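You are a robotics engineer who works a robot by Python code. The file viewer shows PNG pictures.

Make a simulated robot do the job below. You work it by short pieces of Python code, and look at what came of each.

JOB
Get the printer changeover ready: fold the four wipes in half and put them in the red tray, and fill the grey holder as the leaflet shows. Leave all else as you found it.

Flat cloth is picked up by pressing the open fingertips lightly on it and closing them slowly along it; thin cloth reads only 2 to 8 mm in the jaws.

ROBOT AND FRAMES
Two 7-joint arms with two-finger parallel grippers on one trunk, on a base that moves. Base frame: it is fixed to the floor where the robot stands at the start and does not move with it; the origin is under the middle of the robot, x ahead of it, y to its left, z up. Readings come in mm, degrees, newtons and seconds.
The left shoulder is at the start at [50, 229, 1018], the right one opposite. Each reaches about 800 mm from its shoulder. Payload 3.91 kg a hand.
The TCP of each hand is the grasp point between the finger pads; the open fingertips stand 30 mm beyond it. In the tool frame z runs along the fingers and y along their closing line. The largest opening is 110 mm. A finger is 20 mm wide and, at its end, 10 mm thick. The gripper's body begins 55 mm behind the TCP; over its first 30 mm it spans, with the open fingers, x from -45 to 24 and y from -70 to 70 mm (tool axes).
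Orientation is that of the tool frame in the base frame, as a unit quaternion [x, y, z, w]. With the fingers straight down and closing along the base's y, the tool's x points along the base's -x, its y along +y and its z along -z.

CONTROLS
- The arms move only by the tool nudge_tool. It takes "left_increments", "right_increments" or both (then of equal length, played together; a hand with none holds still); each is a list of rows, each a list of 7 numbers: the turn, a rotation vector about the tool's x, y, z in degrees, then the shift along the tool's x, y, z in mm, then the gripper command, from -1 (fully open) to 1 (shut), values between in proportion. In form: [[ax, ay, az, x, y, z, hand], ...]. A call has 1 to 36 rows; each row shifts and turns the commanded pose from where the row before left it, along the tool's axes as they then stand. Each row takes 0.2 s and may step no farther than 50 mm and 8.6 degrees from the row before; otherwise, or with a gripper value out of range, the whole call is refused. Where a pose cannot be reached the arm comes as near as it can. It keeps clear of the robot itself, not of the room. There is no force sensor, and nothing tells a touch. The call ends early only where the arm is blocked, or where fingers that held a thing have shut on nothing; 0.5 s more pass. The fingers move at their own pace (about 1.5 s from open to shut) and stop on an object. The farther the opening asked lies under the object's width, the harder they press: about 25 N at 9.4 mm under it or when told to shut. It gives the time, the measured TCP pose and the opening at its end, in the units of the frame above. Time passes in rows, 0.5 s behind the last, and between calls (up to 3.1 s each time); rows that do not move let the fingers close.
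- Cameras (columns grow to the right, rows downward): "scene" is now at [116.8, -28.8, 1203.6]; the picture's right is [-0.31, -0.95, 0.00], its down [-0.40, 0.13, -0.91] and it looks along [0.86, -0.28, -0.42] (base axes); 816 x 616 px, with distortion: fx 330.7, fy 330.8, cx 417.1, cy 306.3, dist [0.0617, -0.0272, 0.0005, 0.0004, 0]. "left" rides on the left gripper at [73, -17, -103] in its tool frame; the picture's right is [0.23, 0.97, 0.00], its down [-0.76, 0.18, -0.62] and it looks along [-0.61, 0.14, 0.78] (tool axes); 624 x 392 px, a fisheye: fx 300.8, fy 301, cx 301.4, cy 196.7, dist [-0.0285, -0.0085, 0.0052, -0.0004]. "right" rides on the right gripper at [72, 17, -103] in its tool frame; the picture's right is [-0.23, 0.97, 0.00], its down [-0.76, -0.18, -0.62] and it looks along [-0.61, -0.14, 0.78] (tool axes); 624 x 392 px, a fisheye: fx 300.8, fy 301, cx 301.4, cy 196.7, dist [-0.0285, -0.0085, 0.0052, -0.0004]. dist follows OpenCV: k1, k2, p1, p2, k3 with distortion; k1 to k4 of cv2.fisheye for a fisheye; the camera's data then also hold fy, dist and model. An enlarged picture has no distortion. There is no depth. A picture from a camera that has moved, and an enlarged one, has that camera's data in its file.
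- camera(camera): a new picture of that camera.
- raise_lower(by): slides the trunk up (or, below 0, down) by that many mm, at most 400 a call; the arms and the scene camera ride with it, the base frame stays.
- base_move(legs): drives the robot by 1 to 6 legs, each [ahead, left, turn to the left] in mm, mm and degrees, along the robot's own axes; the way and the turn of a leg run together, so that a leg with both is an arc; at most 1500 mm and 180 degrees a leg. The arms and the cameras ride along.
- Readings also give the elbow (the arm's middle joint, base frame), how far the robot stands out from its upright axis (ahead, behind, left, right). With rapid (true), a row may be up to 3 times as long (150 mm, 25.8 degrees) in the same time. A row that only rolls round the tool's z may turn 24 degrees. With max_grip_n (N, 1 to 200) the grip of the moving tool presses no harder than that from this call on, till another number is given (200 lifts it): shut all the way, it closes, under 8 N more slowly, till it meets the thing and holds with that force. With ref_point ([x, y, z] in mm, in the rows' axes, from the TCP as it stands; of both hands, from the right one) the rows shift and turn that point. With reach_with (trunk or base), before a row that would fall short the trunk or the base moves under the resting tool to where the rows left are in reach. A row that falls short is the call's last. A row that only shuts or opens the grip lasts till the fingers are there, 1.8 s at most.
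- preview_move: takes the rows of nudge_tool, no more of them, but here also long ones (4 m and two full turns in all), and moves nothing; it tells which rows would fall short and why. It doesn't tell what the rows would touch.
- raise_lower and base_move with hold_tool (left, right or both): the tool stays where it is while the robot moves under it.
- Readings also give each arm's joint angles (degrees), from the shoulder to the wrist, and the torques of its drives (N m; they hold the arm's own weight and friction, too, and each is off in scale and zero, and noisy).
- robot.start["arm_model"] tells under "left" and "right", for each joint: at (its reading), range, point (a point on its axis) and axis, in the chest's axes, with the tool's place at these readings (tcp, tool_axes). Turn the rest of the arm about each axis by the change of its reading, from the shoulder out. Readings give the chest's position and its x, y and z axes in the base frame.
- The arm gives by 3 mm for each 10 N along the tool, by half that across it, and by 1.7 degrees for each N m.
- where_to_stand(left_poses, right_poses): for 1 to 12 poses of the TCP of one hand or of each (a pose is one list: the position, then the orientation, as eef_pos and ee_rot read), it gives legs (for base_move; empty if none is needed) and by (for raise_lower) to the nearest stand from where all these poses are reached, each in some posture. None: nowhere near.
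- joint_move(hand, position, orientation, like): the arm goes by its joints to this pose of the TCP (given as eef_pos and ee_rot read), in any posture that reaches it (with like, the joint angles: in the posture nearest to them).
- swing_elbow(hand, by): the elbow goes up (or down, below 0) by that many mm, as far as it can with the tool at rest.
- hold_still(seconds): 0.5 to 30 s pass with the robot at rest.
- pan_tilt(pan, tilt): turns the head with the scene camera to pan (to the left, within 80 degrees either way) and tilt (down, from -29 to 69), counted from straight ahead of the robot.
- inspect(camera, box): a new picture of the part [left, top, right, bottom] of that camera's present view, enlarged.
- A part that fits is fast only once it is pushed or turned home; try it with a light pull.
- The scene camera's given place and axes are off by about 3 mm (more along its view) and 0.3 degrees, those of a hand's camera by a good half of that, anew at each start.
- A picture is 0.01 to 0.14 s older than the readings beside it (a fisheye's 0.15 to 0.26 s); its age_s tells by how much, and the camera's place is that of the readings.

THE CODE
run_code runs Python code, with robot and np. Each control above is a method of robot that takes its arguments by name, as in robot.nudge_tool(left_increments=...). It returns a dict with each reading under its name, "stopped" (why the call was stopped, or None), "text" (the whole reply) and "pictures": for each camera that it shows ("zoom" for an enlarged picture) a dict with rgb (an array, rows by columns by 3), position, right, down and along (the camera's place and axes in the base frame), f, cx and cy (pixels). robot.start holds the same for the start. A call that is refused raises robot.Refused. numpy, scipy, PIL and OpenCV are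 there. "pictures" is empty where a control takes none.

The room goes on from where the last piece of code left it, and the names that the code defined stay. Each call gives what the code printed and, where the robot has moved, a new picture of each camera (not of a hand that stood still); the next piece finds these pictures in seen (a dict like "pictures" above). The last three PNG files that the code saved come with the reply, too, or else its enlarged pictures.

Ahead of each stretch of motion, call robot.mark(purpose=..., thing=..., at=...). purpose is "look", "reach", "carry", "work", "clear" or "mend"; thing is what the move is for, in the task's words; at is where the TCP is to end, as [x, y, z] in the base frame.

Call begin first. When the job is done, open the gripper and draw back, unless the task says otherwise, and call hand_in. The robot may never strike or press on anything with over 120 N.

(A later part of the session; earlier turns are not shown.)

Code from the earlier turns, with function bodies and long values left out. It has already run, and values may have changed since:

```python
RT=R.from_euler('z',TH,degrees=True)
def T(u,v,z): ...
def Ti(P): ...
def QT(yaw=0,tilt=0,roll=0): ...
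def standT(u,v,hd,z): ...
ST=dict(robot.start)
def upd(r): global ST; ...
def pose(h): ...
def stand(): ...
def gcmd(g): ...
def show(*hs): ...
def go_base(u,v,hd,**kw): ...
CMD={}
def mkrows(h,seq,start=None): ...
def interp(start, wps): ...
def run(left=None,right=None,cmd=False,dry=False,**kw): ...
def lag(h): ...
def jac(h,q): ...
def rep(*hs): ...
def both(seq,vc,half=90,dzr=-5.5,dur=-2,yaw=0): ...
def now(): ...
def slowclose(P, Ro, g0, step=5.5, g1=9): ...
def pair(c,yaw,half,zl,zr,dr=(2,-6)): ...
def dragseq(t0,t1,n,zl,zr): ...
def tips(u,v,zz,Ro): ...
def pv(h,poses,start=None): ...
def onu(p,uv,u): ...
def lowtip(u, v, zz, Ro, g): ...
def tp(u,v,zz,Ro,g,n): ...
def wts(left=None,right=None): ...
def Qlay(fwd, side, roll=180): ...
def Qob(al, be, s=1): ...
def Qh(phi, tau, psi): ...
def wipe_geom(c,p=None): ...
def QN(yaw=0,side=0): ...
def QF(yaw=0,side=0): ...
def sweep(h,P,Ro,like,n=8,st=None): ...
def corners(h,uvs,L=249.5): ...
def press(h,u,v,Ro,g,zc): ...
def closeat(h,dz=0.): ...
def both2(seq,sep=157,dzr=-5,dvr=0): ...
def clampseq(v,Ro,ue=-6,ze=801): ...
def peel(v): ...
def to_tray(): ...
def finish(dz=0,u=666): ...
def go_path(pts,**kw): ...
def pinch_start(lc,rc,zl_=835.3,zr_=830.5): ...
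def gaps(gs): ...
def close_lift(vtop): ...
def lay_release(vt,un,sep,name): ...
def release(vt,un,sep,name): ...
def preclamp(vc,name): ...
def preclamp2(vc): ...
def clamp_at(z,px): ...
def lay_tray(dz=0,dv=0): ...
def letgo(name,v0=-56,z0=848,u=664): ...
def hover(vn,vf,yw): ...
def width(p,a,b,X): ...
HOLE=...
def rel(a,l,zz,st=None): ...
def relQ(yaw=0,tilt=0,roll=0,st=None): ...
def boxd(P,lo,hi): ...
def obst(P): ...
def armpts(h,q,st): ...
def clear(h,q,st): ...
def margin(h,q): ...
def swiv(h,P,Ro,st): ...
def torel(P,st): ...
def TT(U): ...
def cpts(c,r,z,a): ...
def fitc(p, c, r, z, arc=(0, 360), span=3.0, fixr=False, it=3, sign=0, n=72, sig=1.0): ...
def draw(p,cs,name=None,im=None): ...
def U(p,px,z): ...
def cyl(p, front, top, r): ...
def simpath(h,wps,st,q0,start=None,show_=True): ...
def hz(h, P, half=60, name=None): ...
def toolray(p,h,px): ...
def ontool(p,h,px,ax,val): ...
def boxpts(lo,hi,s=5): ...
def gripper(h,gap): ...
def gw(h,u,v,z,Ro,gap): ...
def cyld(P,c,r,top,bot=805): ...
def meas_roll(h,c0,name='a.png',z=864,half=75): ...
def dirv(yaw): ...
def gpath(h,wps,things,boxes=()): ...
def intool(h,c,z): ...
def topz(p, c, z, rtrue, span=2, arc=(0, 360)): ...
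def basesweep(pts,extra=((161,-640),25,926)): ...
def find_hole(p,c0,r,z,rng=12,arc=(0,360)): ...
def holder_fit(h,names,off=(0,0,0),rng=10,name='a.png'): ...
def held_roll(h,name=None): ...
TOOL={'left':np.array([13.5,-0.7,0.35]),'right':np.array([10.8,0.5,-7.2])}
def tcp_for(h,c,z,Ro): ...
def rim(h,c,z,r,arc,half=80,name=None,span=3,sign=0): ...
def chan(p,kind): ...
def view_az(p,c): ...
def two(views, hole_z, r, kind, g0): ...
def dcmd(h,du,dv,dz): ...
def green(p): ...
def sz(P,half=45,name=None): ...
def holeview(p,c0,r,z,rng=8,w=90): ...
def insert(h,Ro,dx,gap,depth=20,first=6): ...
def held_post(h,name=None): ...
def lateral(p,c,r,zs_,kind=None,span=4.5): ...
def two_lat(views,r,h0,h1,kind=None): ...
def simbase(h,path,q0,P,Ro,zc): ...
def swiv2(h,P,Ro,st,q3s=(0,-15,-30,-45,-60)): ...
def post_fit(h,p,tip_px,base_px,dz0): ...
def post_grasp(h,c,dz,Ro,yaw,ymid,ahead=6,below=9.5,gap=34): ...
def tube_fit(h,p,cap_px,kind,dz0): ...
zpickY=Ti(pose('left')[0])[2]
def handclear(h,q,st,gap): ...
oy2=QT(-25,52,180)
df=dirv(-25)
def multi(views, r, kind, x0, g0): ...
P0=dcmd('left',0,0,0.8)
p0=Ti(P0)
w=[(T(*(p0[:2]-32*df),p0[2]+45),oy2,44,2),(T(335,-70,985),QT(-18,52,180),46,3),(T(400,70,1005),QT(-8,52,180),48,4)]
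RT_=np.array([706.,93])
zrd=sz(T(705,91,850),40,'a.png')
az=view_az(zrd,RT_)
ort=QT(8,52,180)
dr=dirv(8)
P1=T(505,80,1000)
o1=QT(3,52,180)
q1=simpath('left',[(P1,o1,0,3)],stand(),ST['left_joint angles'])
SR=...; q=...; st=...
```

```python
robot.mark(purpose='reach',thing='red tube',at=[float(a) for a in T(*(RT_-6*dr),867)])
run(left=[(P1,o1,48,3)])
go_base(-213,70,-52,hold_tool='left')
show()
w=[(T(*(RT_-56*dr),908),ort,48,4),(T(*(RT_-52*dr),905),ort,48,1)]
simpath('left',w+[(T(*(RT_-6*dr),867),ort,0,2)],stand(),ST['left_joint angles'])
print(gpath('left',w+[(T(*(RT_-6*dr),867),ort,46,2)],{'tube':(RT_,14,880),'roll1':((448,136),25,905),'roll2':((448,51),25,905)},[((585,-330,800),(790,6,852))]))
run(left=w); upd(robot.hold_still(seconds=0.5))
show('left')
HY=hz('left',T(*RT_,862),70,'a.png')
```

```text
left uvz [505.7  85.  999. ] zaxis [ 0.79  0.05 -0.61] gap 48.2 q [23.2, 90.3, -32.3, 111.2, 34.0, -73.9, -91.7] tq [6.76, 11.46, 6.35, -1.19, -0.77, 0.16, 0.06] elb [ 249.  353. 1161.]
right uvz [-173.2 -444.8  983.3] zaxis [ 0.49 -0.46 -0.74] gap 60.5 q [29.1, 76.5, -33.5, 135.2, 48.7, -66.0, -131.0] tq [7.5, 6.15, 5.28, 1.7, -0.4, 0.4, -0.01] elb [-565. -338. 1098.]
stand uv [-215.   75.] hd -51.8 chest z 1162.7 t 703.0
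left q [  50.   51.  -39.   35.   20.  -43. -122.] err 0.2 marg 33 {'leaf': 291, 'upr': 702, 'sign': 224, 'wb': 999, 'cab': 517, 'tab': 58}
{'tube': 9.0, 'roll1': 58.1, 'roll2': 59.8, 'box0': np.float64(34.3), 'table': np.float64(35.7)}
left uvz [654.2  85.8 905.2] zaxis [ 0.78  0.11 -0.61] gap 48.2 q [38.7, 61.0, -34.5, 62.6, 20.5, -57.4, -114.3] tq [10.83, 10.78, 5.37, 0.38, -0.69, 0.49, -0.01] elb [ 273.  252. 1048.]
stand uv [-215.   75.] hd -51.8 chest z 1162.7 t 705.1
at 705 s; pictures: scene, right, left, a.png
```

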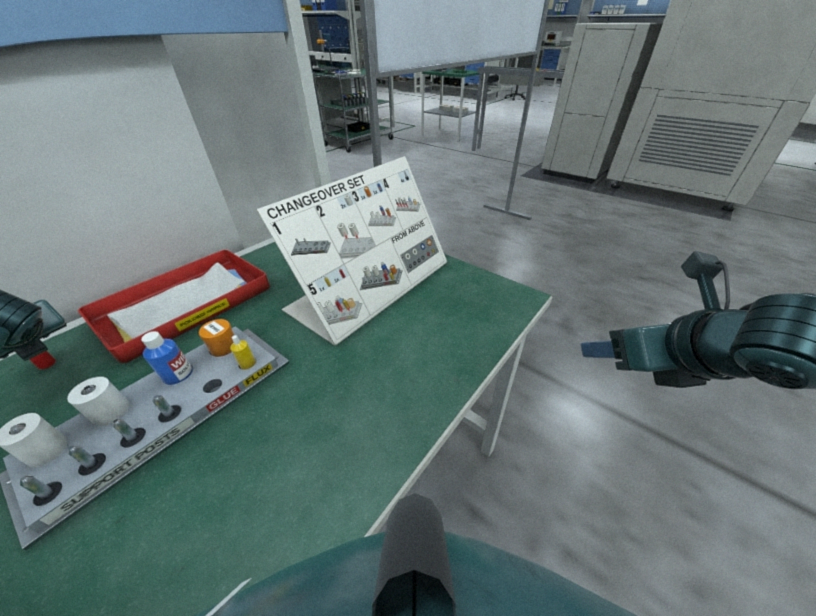

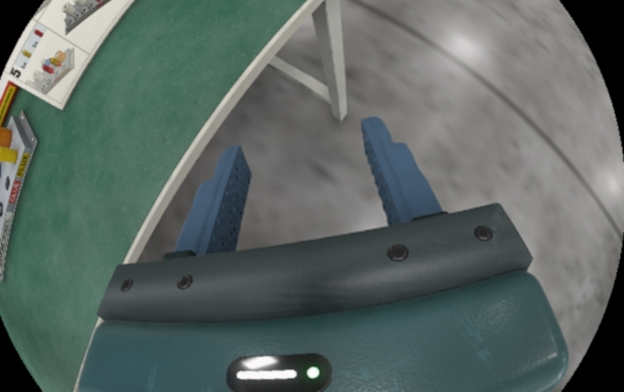

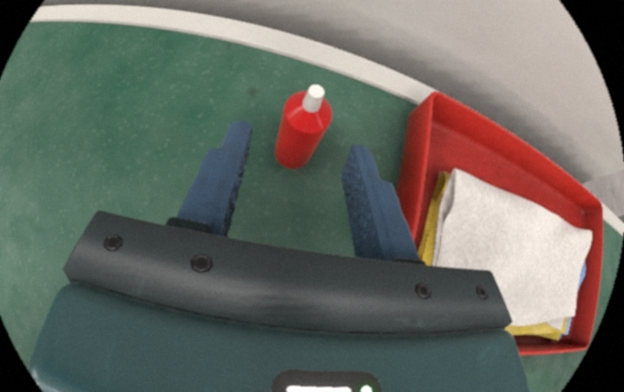

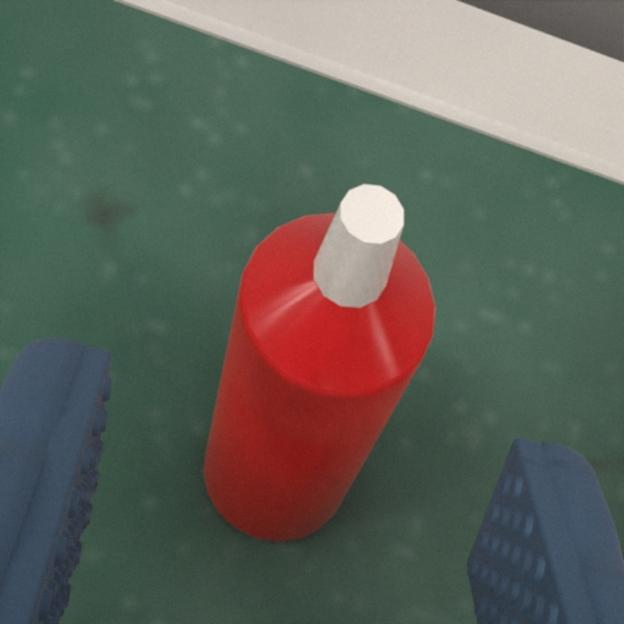

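```python
RT_,dzr,rcap=tube_fit('left',HY,(372,214),'red',4)
w=[(T(*(RT_-22*dr),872+dzr)+ort.apply([0,1.5,0]),ort,46,2),(T(*(RT_-6*dr),862+dzr)+ort.apply([0,1.5,0]),ort,46,2)]
print(gpath('left',w,{'tube':(RT_,14,875+dzr)},[((585,-330,800),(790,6,852))]))
run(left=w,cmd=True); upd(robot.hold_still(seconds=0.5))
HY=hz('left',T(*RT_,880),70); t=fitc(HY,RT_,rcap,895+dzr,span=3,sign=-1,it=4); tt=intool('left',t[0],895+dzr); print(t,tt,lag('left'))
_=draw(HY,[(t[0],t[1],895+dzr),(t[0],14,872+dzr)],'a.png')
```

```text
0 (array([707.39,  91.51]), 4.19, 0.04) (array([707.  ,  90.57]), 14.29, 0.04) (array([707.86,  91.17]), 14.3, 0.04)
4 (array([704.57,  91.69]), 4.06, 0.04) (array([705.31,  90.69]), 14.02, 0.04) (array([705.43,  91.33]), 13.94, 0.04)
8 (array([701.76,  91.86]), 3.93, 0.03) (array([703.65,  90.82]), 13.77, 0.04) (array([703.05,  91.49]), 13.56, 0.04)
-> (array([705.44,  91.63]), 4.1, 0.04) 2.8
{'tube': 7.5, 'box0': np.float64(31.0), 'table': np.float64(33.4)}
(array([702.59,  92.35]), 4.02, 0.03) [ 27.85  -2.33 -17.28] [-0.3   0.18  0.42]
at 707 s; pictures: scene, left, a.png
```

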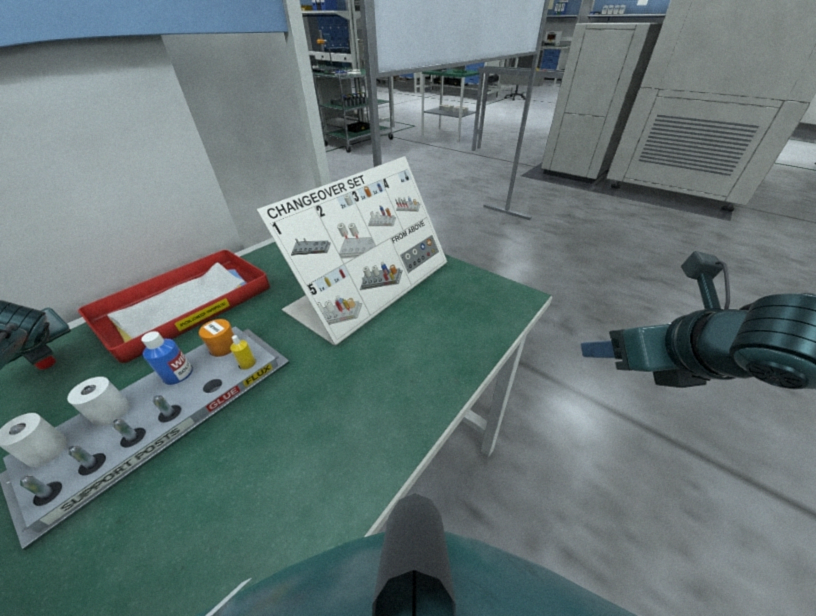

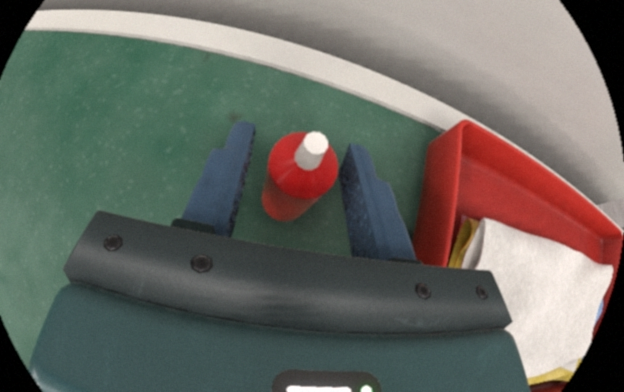

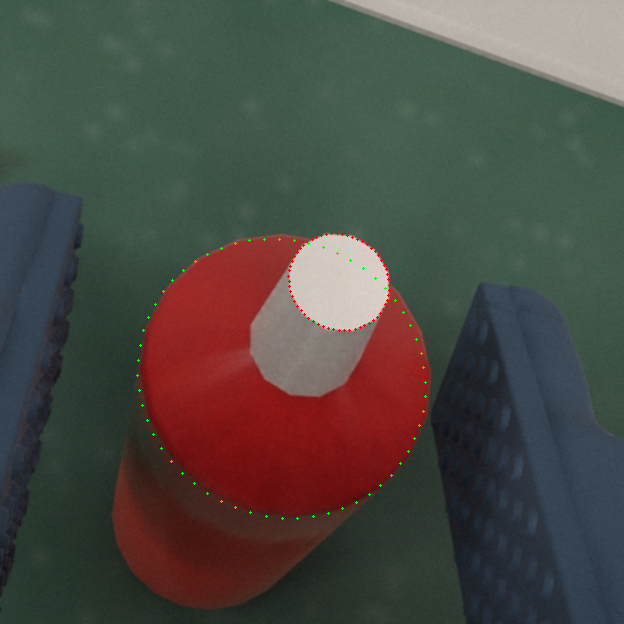

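```python
P0=CMD['left'][0]+ort.apply([0,-0.5,0])
run(left=[(P0,ort,42,1),(P0,ort,0,1)],cmd=True,max_grip_n=15)
print('gap',ST['left_finger_gap'],lag('left')); assert 22<ST['left_finger_gap']<31
HY=hz('left',T(*RT_,880),70); t=fitc(HY,t[0],rcap,895+dzr,span=3,sign=-1,it=4); TOOL['left']=intool('left',t[0],895+dzr); print(t,TOOL['left'])
p0=Ti(P0); zpickR=Ti(pose('left')[0])[2]
og=QT(-14,52,180); dg=dirv(-14); HG=np.array(HOLE['glue'])+[3,0]
robot.mark(purpose='carry',thing='red tube into the GLUE hole',at=[float(a) for a in tcp_for('left',HG,837+70,og)])
Ph=tcp_for('left',HG,837+90+10,og)
w=[(T(p0[0]-8,p0[1]-2,p0[2]+55),ort,0,2),(T(590,30,1020),QT(-2,52,180),0,4),(T(385,-75,1020),og,0,5),(Ph+RT.apply([*(-8*dg),45]),og,0,2),(Ph+[0,0,4],og,0,2),(Ph,og,0,1)]
simpath('left',w,stand(),ST['left_joint angles'])
th={'yellow':((371,-142),14,884),'ycap':((371,-142),5,907),'p4':((371,-8),7.5,885),'bottle':((448,-53),23,910),'bcap':((448,-53),12,935),'roll':((448,48),25,904)}
print(gpath('left',[(a,b,28,n) for a,b,_,n in w]+[(Ph-[0,0,30],og,40,2)],th))
bots=np.array([Ti(P+Ro.apply(TOOL['left']))-[0,0,90] for P,Ro,g in interp((*pose('left'),0),[(a,b,0,4*n) for a,b,_,n in w])])
print({k:round(min(np.hypot(max(np.linalg.norm(b[:2]-c)-r-14,0),max(b[2]-top,0)) for b in bots)) for k,(c,r,top) in th.items()})
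run(left=w,cmd=True); upd(robot.hold_still(seconds=0.5)); show('left'); print(lag('left'))
zs=sz(T(*HOLE['glue'],845),35,'b.png'); zl=hz('left',T(*HG,842),45,'a.png'); zr=hz('right',T(370,-86,835),8,'c.png')
```

```text
gap 27.4 [-0.09 -0.03  0.72]
(array([702.64,  92.23]), 4.03, 0.04) [ 27.53  -1.94 -17.2 ]
left q [ 30.  58. -47. 119.   8. -89. -95.] err 0.1 marg 16 {'leaf': 154, 'upr': 683, 'sign': 186, 'wb': 999, 'cab': 520, 'tab': 83}
{'yellow': 13.9, 'ycap': 22.9, 'p4': 25.8, 'bottle': 21.7, 'bcap': 32.7, 'roll': 70.3, 'table': np.float64(43.2)}
{'yellow': 37, 'ycap': 46, 'p4': 47, 'bottle': 42, 'bcap': 27, 'roll': 72}
left uvz [367.  -78.1 903.9] zaxis [ 0.77 -0.19 -0.61] gap 27.2 q [29.9, 58.1, -46.9, 118.7, 8.3, -88.5, -95.0] tq [9.8, 6.16, 5.47, 1.07, -0.91, 0.25, 0.0] elb [ 256.  256. 1017.]
stand uv [-215.   75.] hd -51.8 chest z 1162.7 t 712.3
[-0.19  0.39 -0.82]
at 712 s; pictures: scene, left, b.png, a.png, c.png
```

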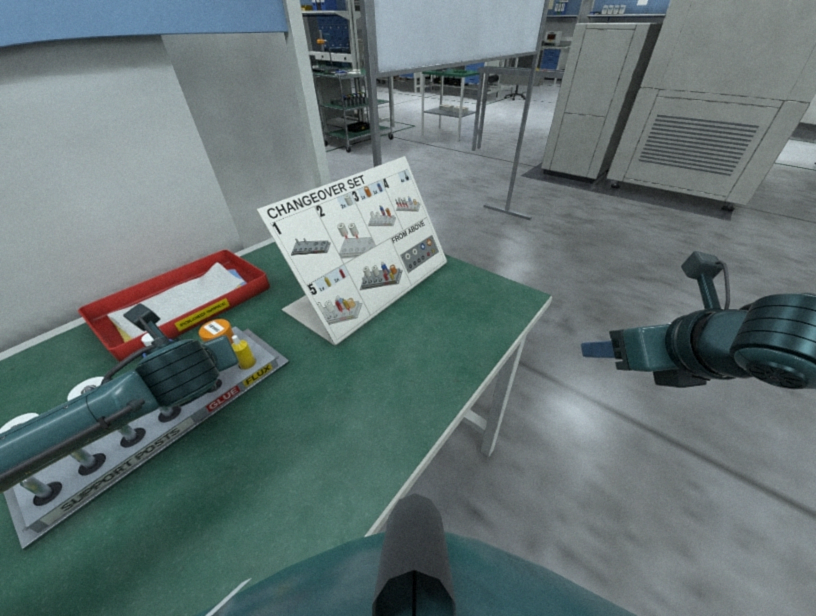

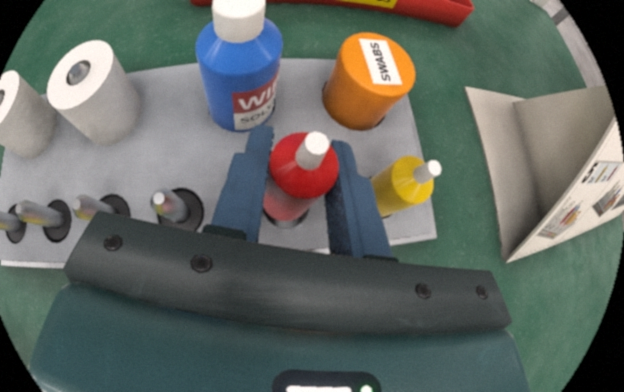

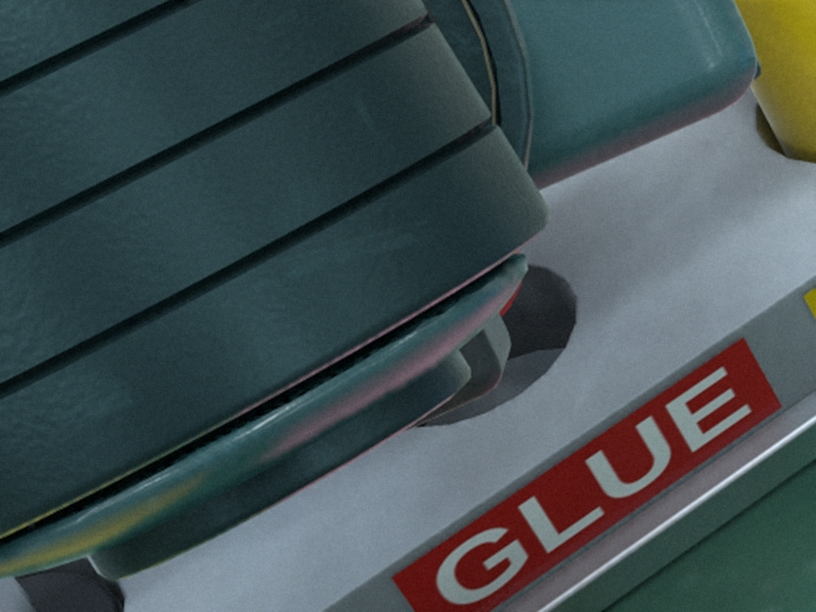

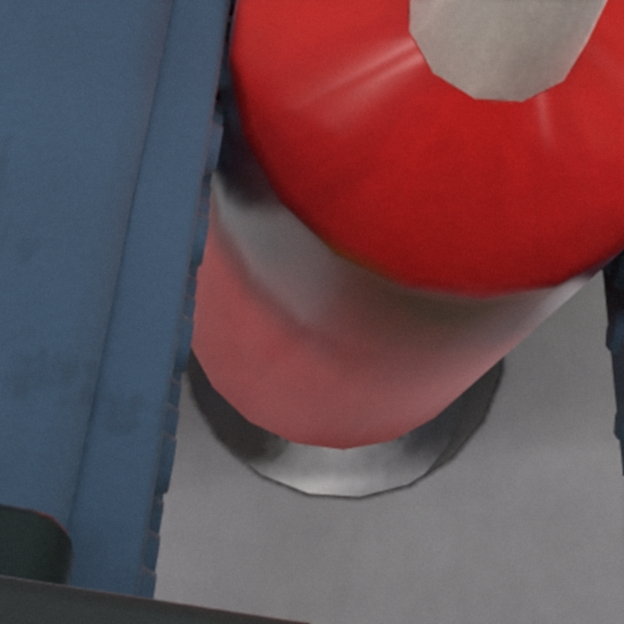

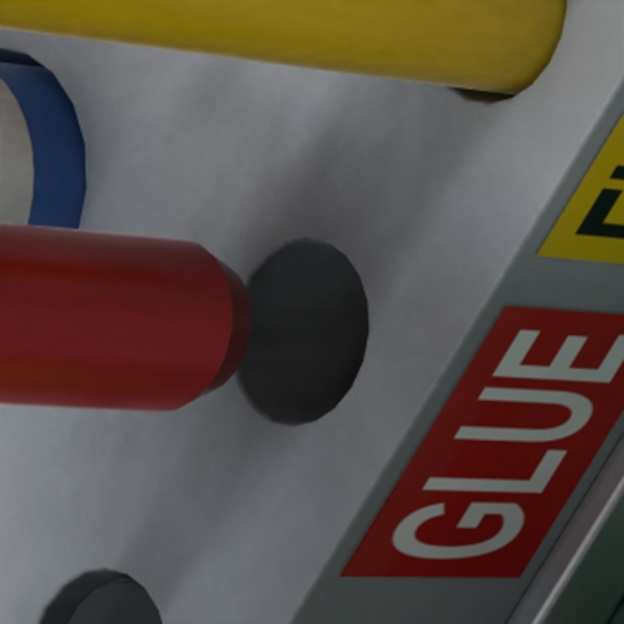

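```python
v2=holeview(zr,(364,-88),15.25,826.5,14,w=85); v3=holeview(zl,HG,15.25,836,5,w=72)
# the left view: rescale the hole's plane to its known radius
az=view_az(zl,v3[1]); h3=fitc(zl,v3[1],15.25,836,arc=(az-72,az+72),span=1.5,sign=1); o=Ti(zl['position']); k=15.25/h3[1]; print('left hole z',o[2]+(836-o[2])*k)
l,off=lateral(zr,v2[1],14,np.linspace(826.5+17,826.5+27,5),'red')
x=multi([(*v2,(-85,85)),(*v3,(-65,65))],13.95,'red',(0.5,0),12)
for nm,(p,c,z) in (('a.png',v3),('c.png',v2)): draw(p,[(c,15.25,z),(c+x[:2],13.95,z+x[2])],nm)
print('lateral predicted',x[:2]@l)
```

```text
hole (array([364.73, -89.03]), 15.38, 0.04)
  hole (array([369.48, -79.91]), 15.35, 0.06)
left hole z 835.5029585798817
  az -147 left edges [14.  14.  14.1 14.  14.1] right [13.6 13.6 13.7 13.8 13.6] off 0.2
du,dv,gap [ 2.11  1.62 10.92] res [ 0.05 -0.   -0.01  0.04] [0.04, 0.04]
lateral predicted 0.23573017942606292
at 712 s; pictures: a.png, c.png
```

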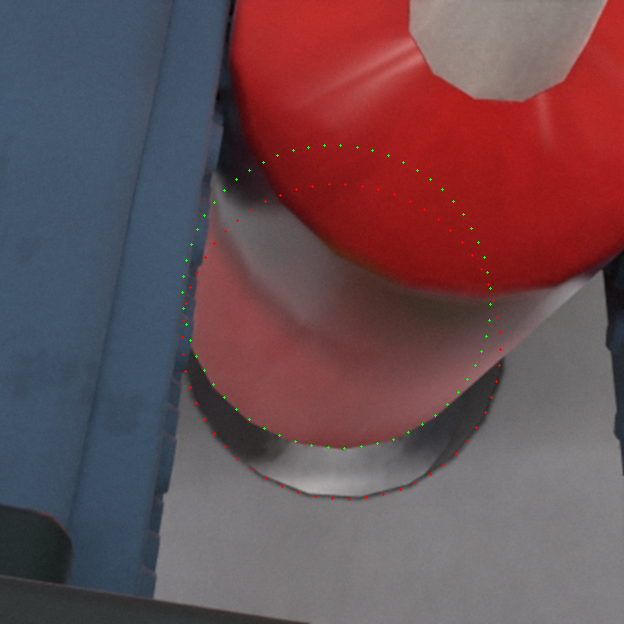

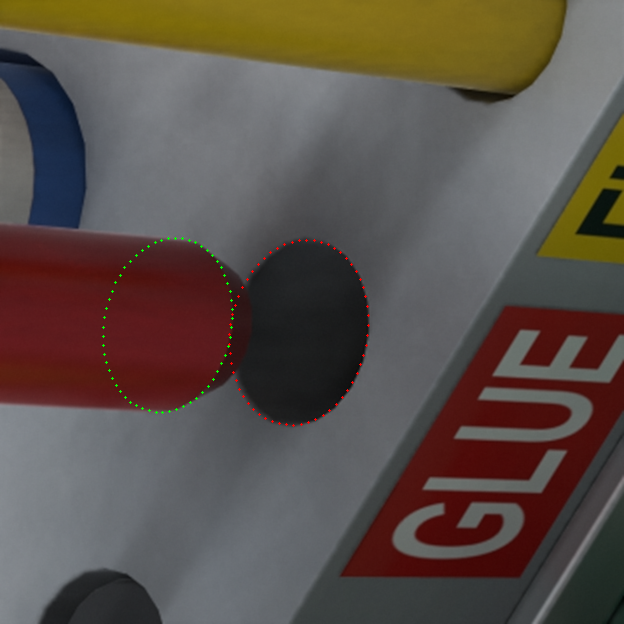

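```python
insert('left',og,(2.1,1.6),9.0,depth=20.8)
print(zpickR)
zr=hz('right',T(370,-86,835),10,'c.png')
```

```text
lag [-0.19  0.39 -0.82] [-0.09  0.19 -0.02] 27.2
lag [0.19 0.97 0.08] [365.33 -79.09 875.  ]
865.5
at 715 s; pictures: scene, left, c.png
```

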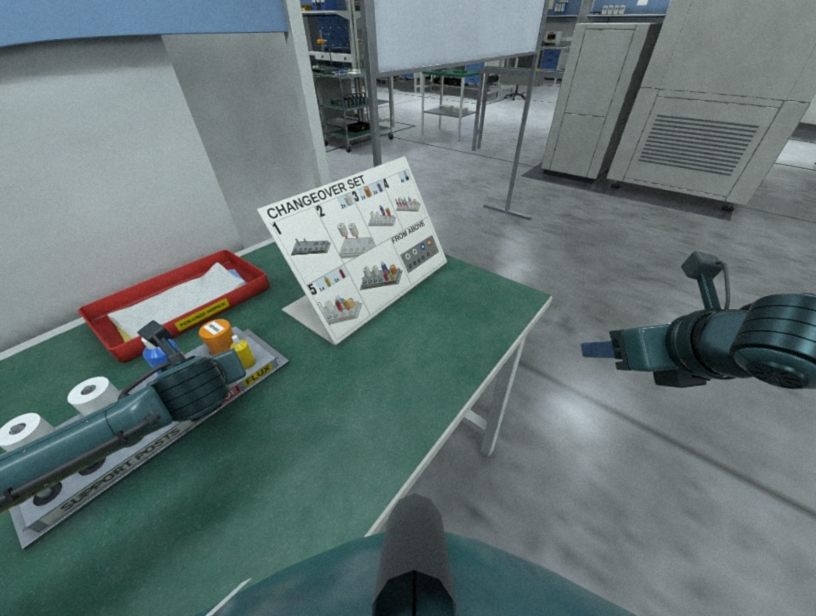

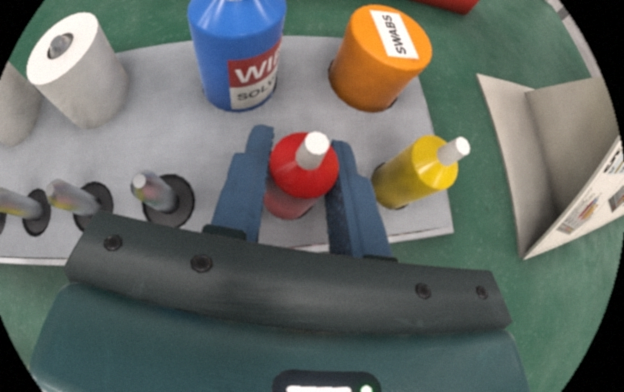

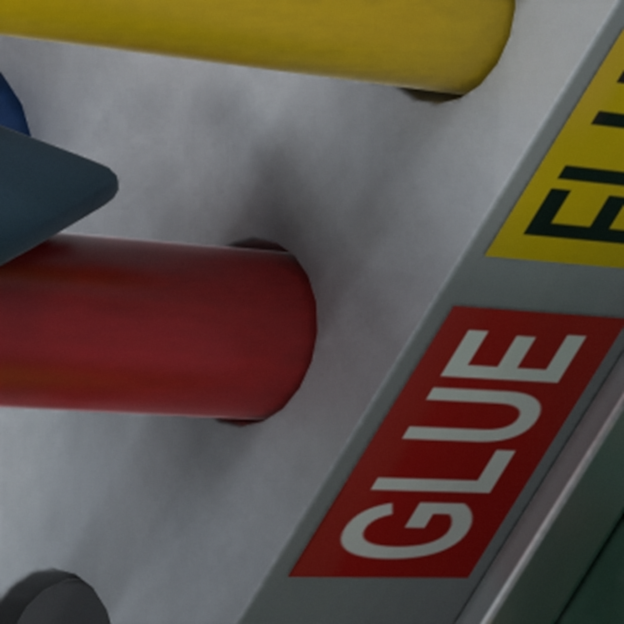

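```python
robot.mark(purpose='clear',thing='red tube; hands clear of the holder',at=[float(a) for a in rel(430,220,990)])
P0=dcmd('left',0,0,-1.0); p0=Ti(P0)
run(left=[(P0,og,0,1),(P0,og,40,1)],cmd=True)
w=[(T(*(p0[:2]-30*dg),p0[2]+45),og,42,2),(T(290,-75,965),QT(-28,48,180),50,3),(rel(430,225,990),relQ(-5,42,180),70,4)]
print(gpath('left',w,{**th,'red':((370,-79),14,885),'rcap':((370,-79),5,908)})); simpath('left',w,stand(),ST['left_joint angles'])
run(left=w,cmd=True)
basesweep([(-400,0,-5)],None)
go_base(-400,0,-5); upd(robot.hold_still(seconds=1.0))
show()
ZF=sz(T(410,0,860),105,'a.png'); ZT=sz(T(690,-160,820),70,'b.png')
```

```text
{'yellow': 14.7, 'ycap': 23.7, 'p4': 27.1, 'bottle': 28.1, 'bcap': 39.1, 'roll': 91.2, 'red': 4.5, 'rcap': 13.4, 'table': np.float64(50.4)}
left q [  40.   60.  -43.  138.   40.  -85. -123.] err 0.0 marg 5 {'leaf': 160, 'upr': 731, 'sign': 475, 'wb': 999, 'cab': 865, 'tab': 87}
(-400, 0, -5) {'leg': [-131.0, -158.0], 'base-table': 215, 'base-legs': 651, 'base-foot': 1603, 'leaf': 175, 'upr': 746, 'wb': 999, 'tab': 118}
left uvz [ 45.3 179.1 990.4] zaxis [ 0.66 -0.12 -0.74] gap 70.2 q [40.6, 60.7, -43.0, 138.3, 40.3, -84.8, -123.0] tq [8.5, 4.95, 5.0, -0.22, -0.68, 0.55, 0.0] elb [-190.  468. 1048.]
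right uvz [   0.6 -333.4  983.3] zaxis [ 0.67  0.03 -0.74] gap 60.5 q [29.1, 76.5, -33.5, 135.2, 48.7, -66.0, -131.0] tq [7.43, 6.41, 5.24, 1.69, -0.41, 0.41, -0.01] elb [-347. -542. 1098.]
stand uv [-403.   -8.] hd -5.2 chest z 1162.6 t 721.7
at 722 s; pictures: scene, right, left, a.png, b.png
```

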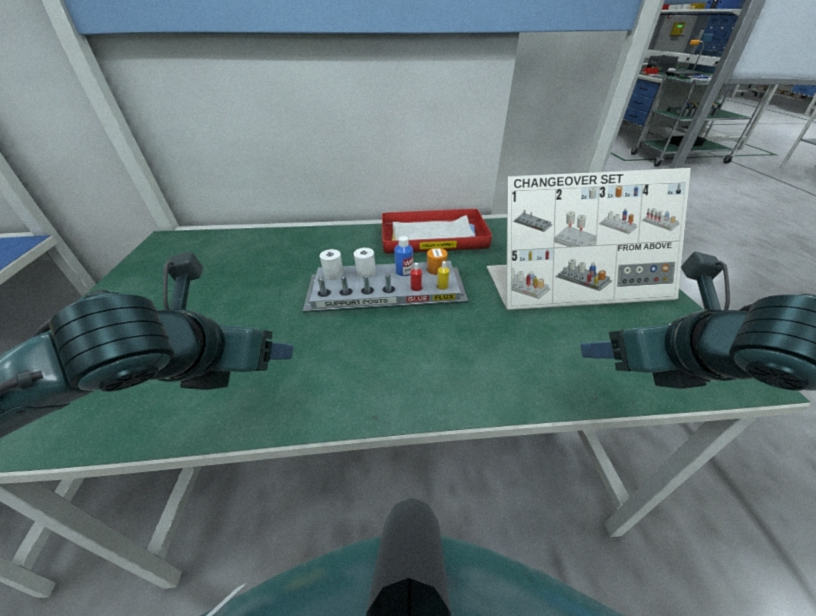

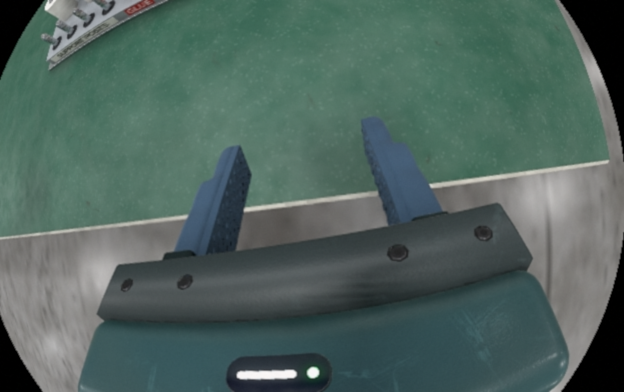

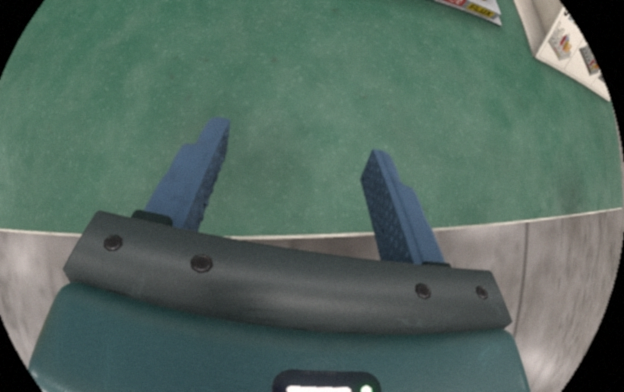

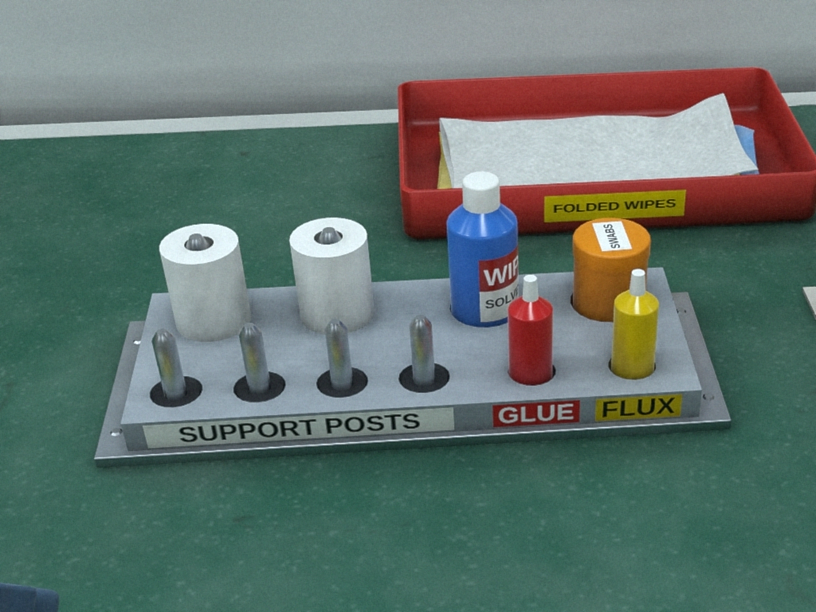

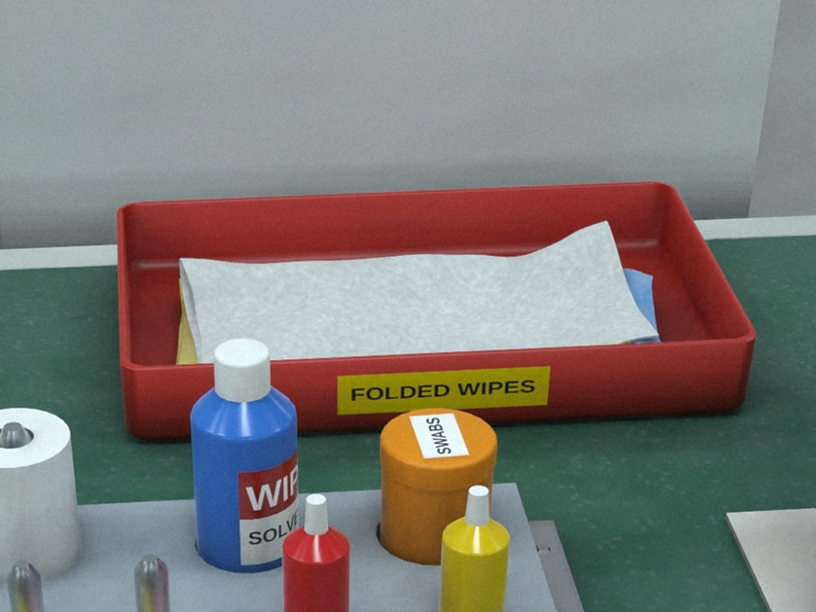

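```python
for nm,px,k,exp in (('post1',(163,331),'p1',879.5),('post2',(249,325),'p2',879.5),('post3',(335,321),'p3',879.5),('post4',(420,317),'p4',879.5),('red',(530,277),'glue',903),('yellow',(638,272),'flux',903),('bottle',(481,180),'bottle',929.5),('jar',(611,236),'jar',881),('roll1',(199,243),'pin1',892),('roll2',(329,237),'pin2',892)):
    X=onu(ZF,px,HOLE[k][0])[0]; print(nm,'top z',round(X[2],1),'expected',exp,'dv',round(X[1]-HOLE[k][1],1))
S=robot.camera(camera='scene')['pictures']['scene']
print('leaflet corners',U(S,(506,309),808).round(0),U(S,(678,299),808).round(0),onu(S,(508,177),443).round(0))
print(ST['left_finger_gap'],ST['right_finger_gap'])
```

```text
post1 top z 879.1 expected 879.5 dv -0.8
post2 top z 880.2 expected 879.5 dv -0.4
post3 top z 879.8 expected 879.5 dv -0.2
post4 top z 879.4 expected 879.5 dv -0.1
red top z 904.1 expected 903 dv 0.8
yellow top z 903.7 expected 903 dv -0.5
bottle top z 929.7 expected 929.5 dv 0.4
jar top z 883.9 expected 881 dv 0.0
roll1 top z 893.8 expected 892 dv -1.8
roll2 top z 893.6 expected 892 dv 0.2
leaflet corners [ 296. -287.  808.] [ 294. -710.  808.] [[ 443. -289. 1068.]]
70.2 60.5
at 722 s; pictures: none, as the robot has not moved
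```

Request:
hand_in()

```text
Handed in.
```

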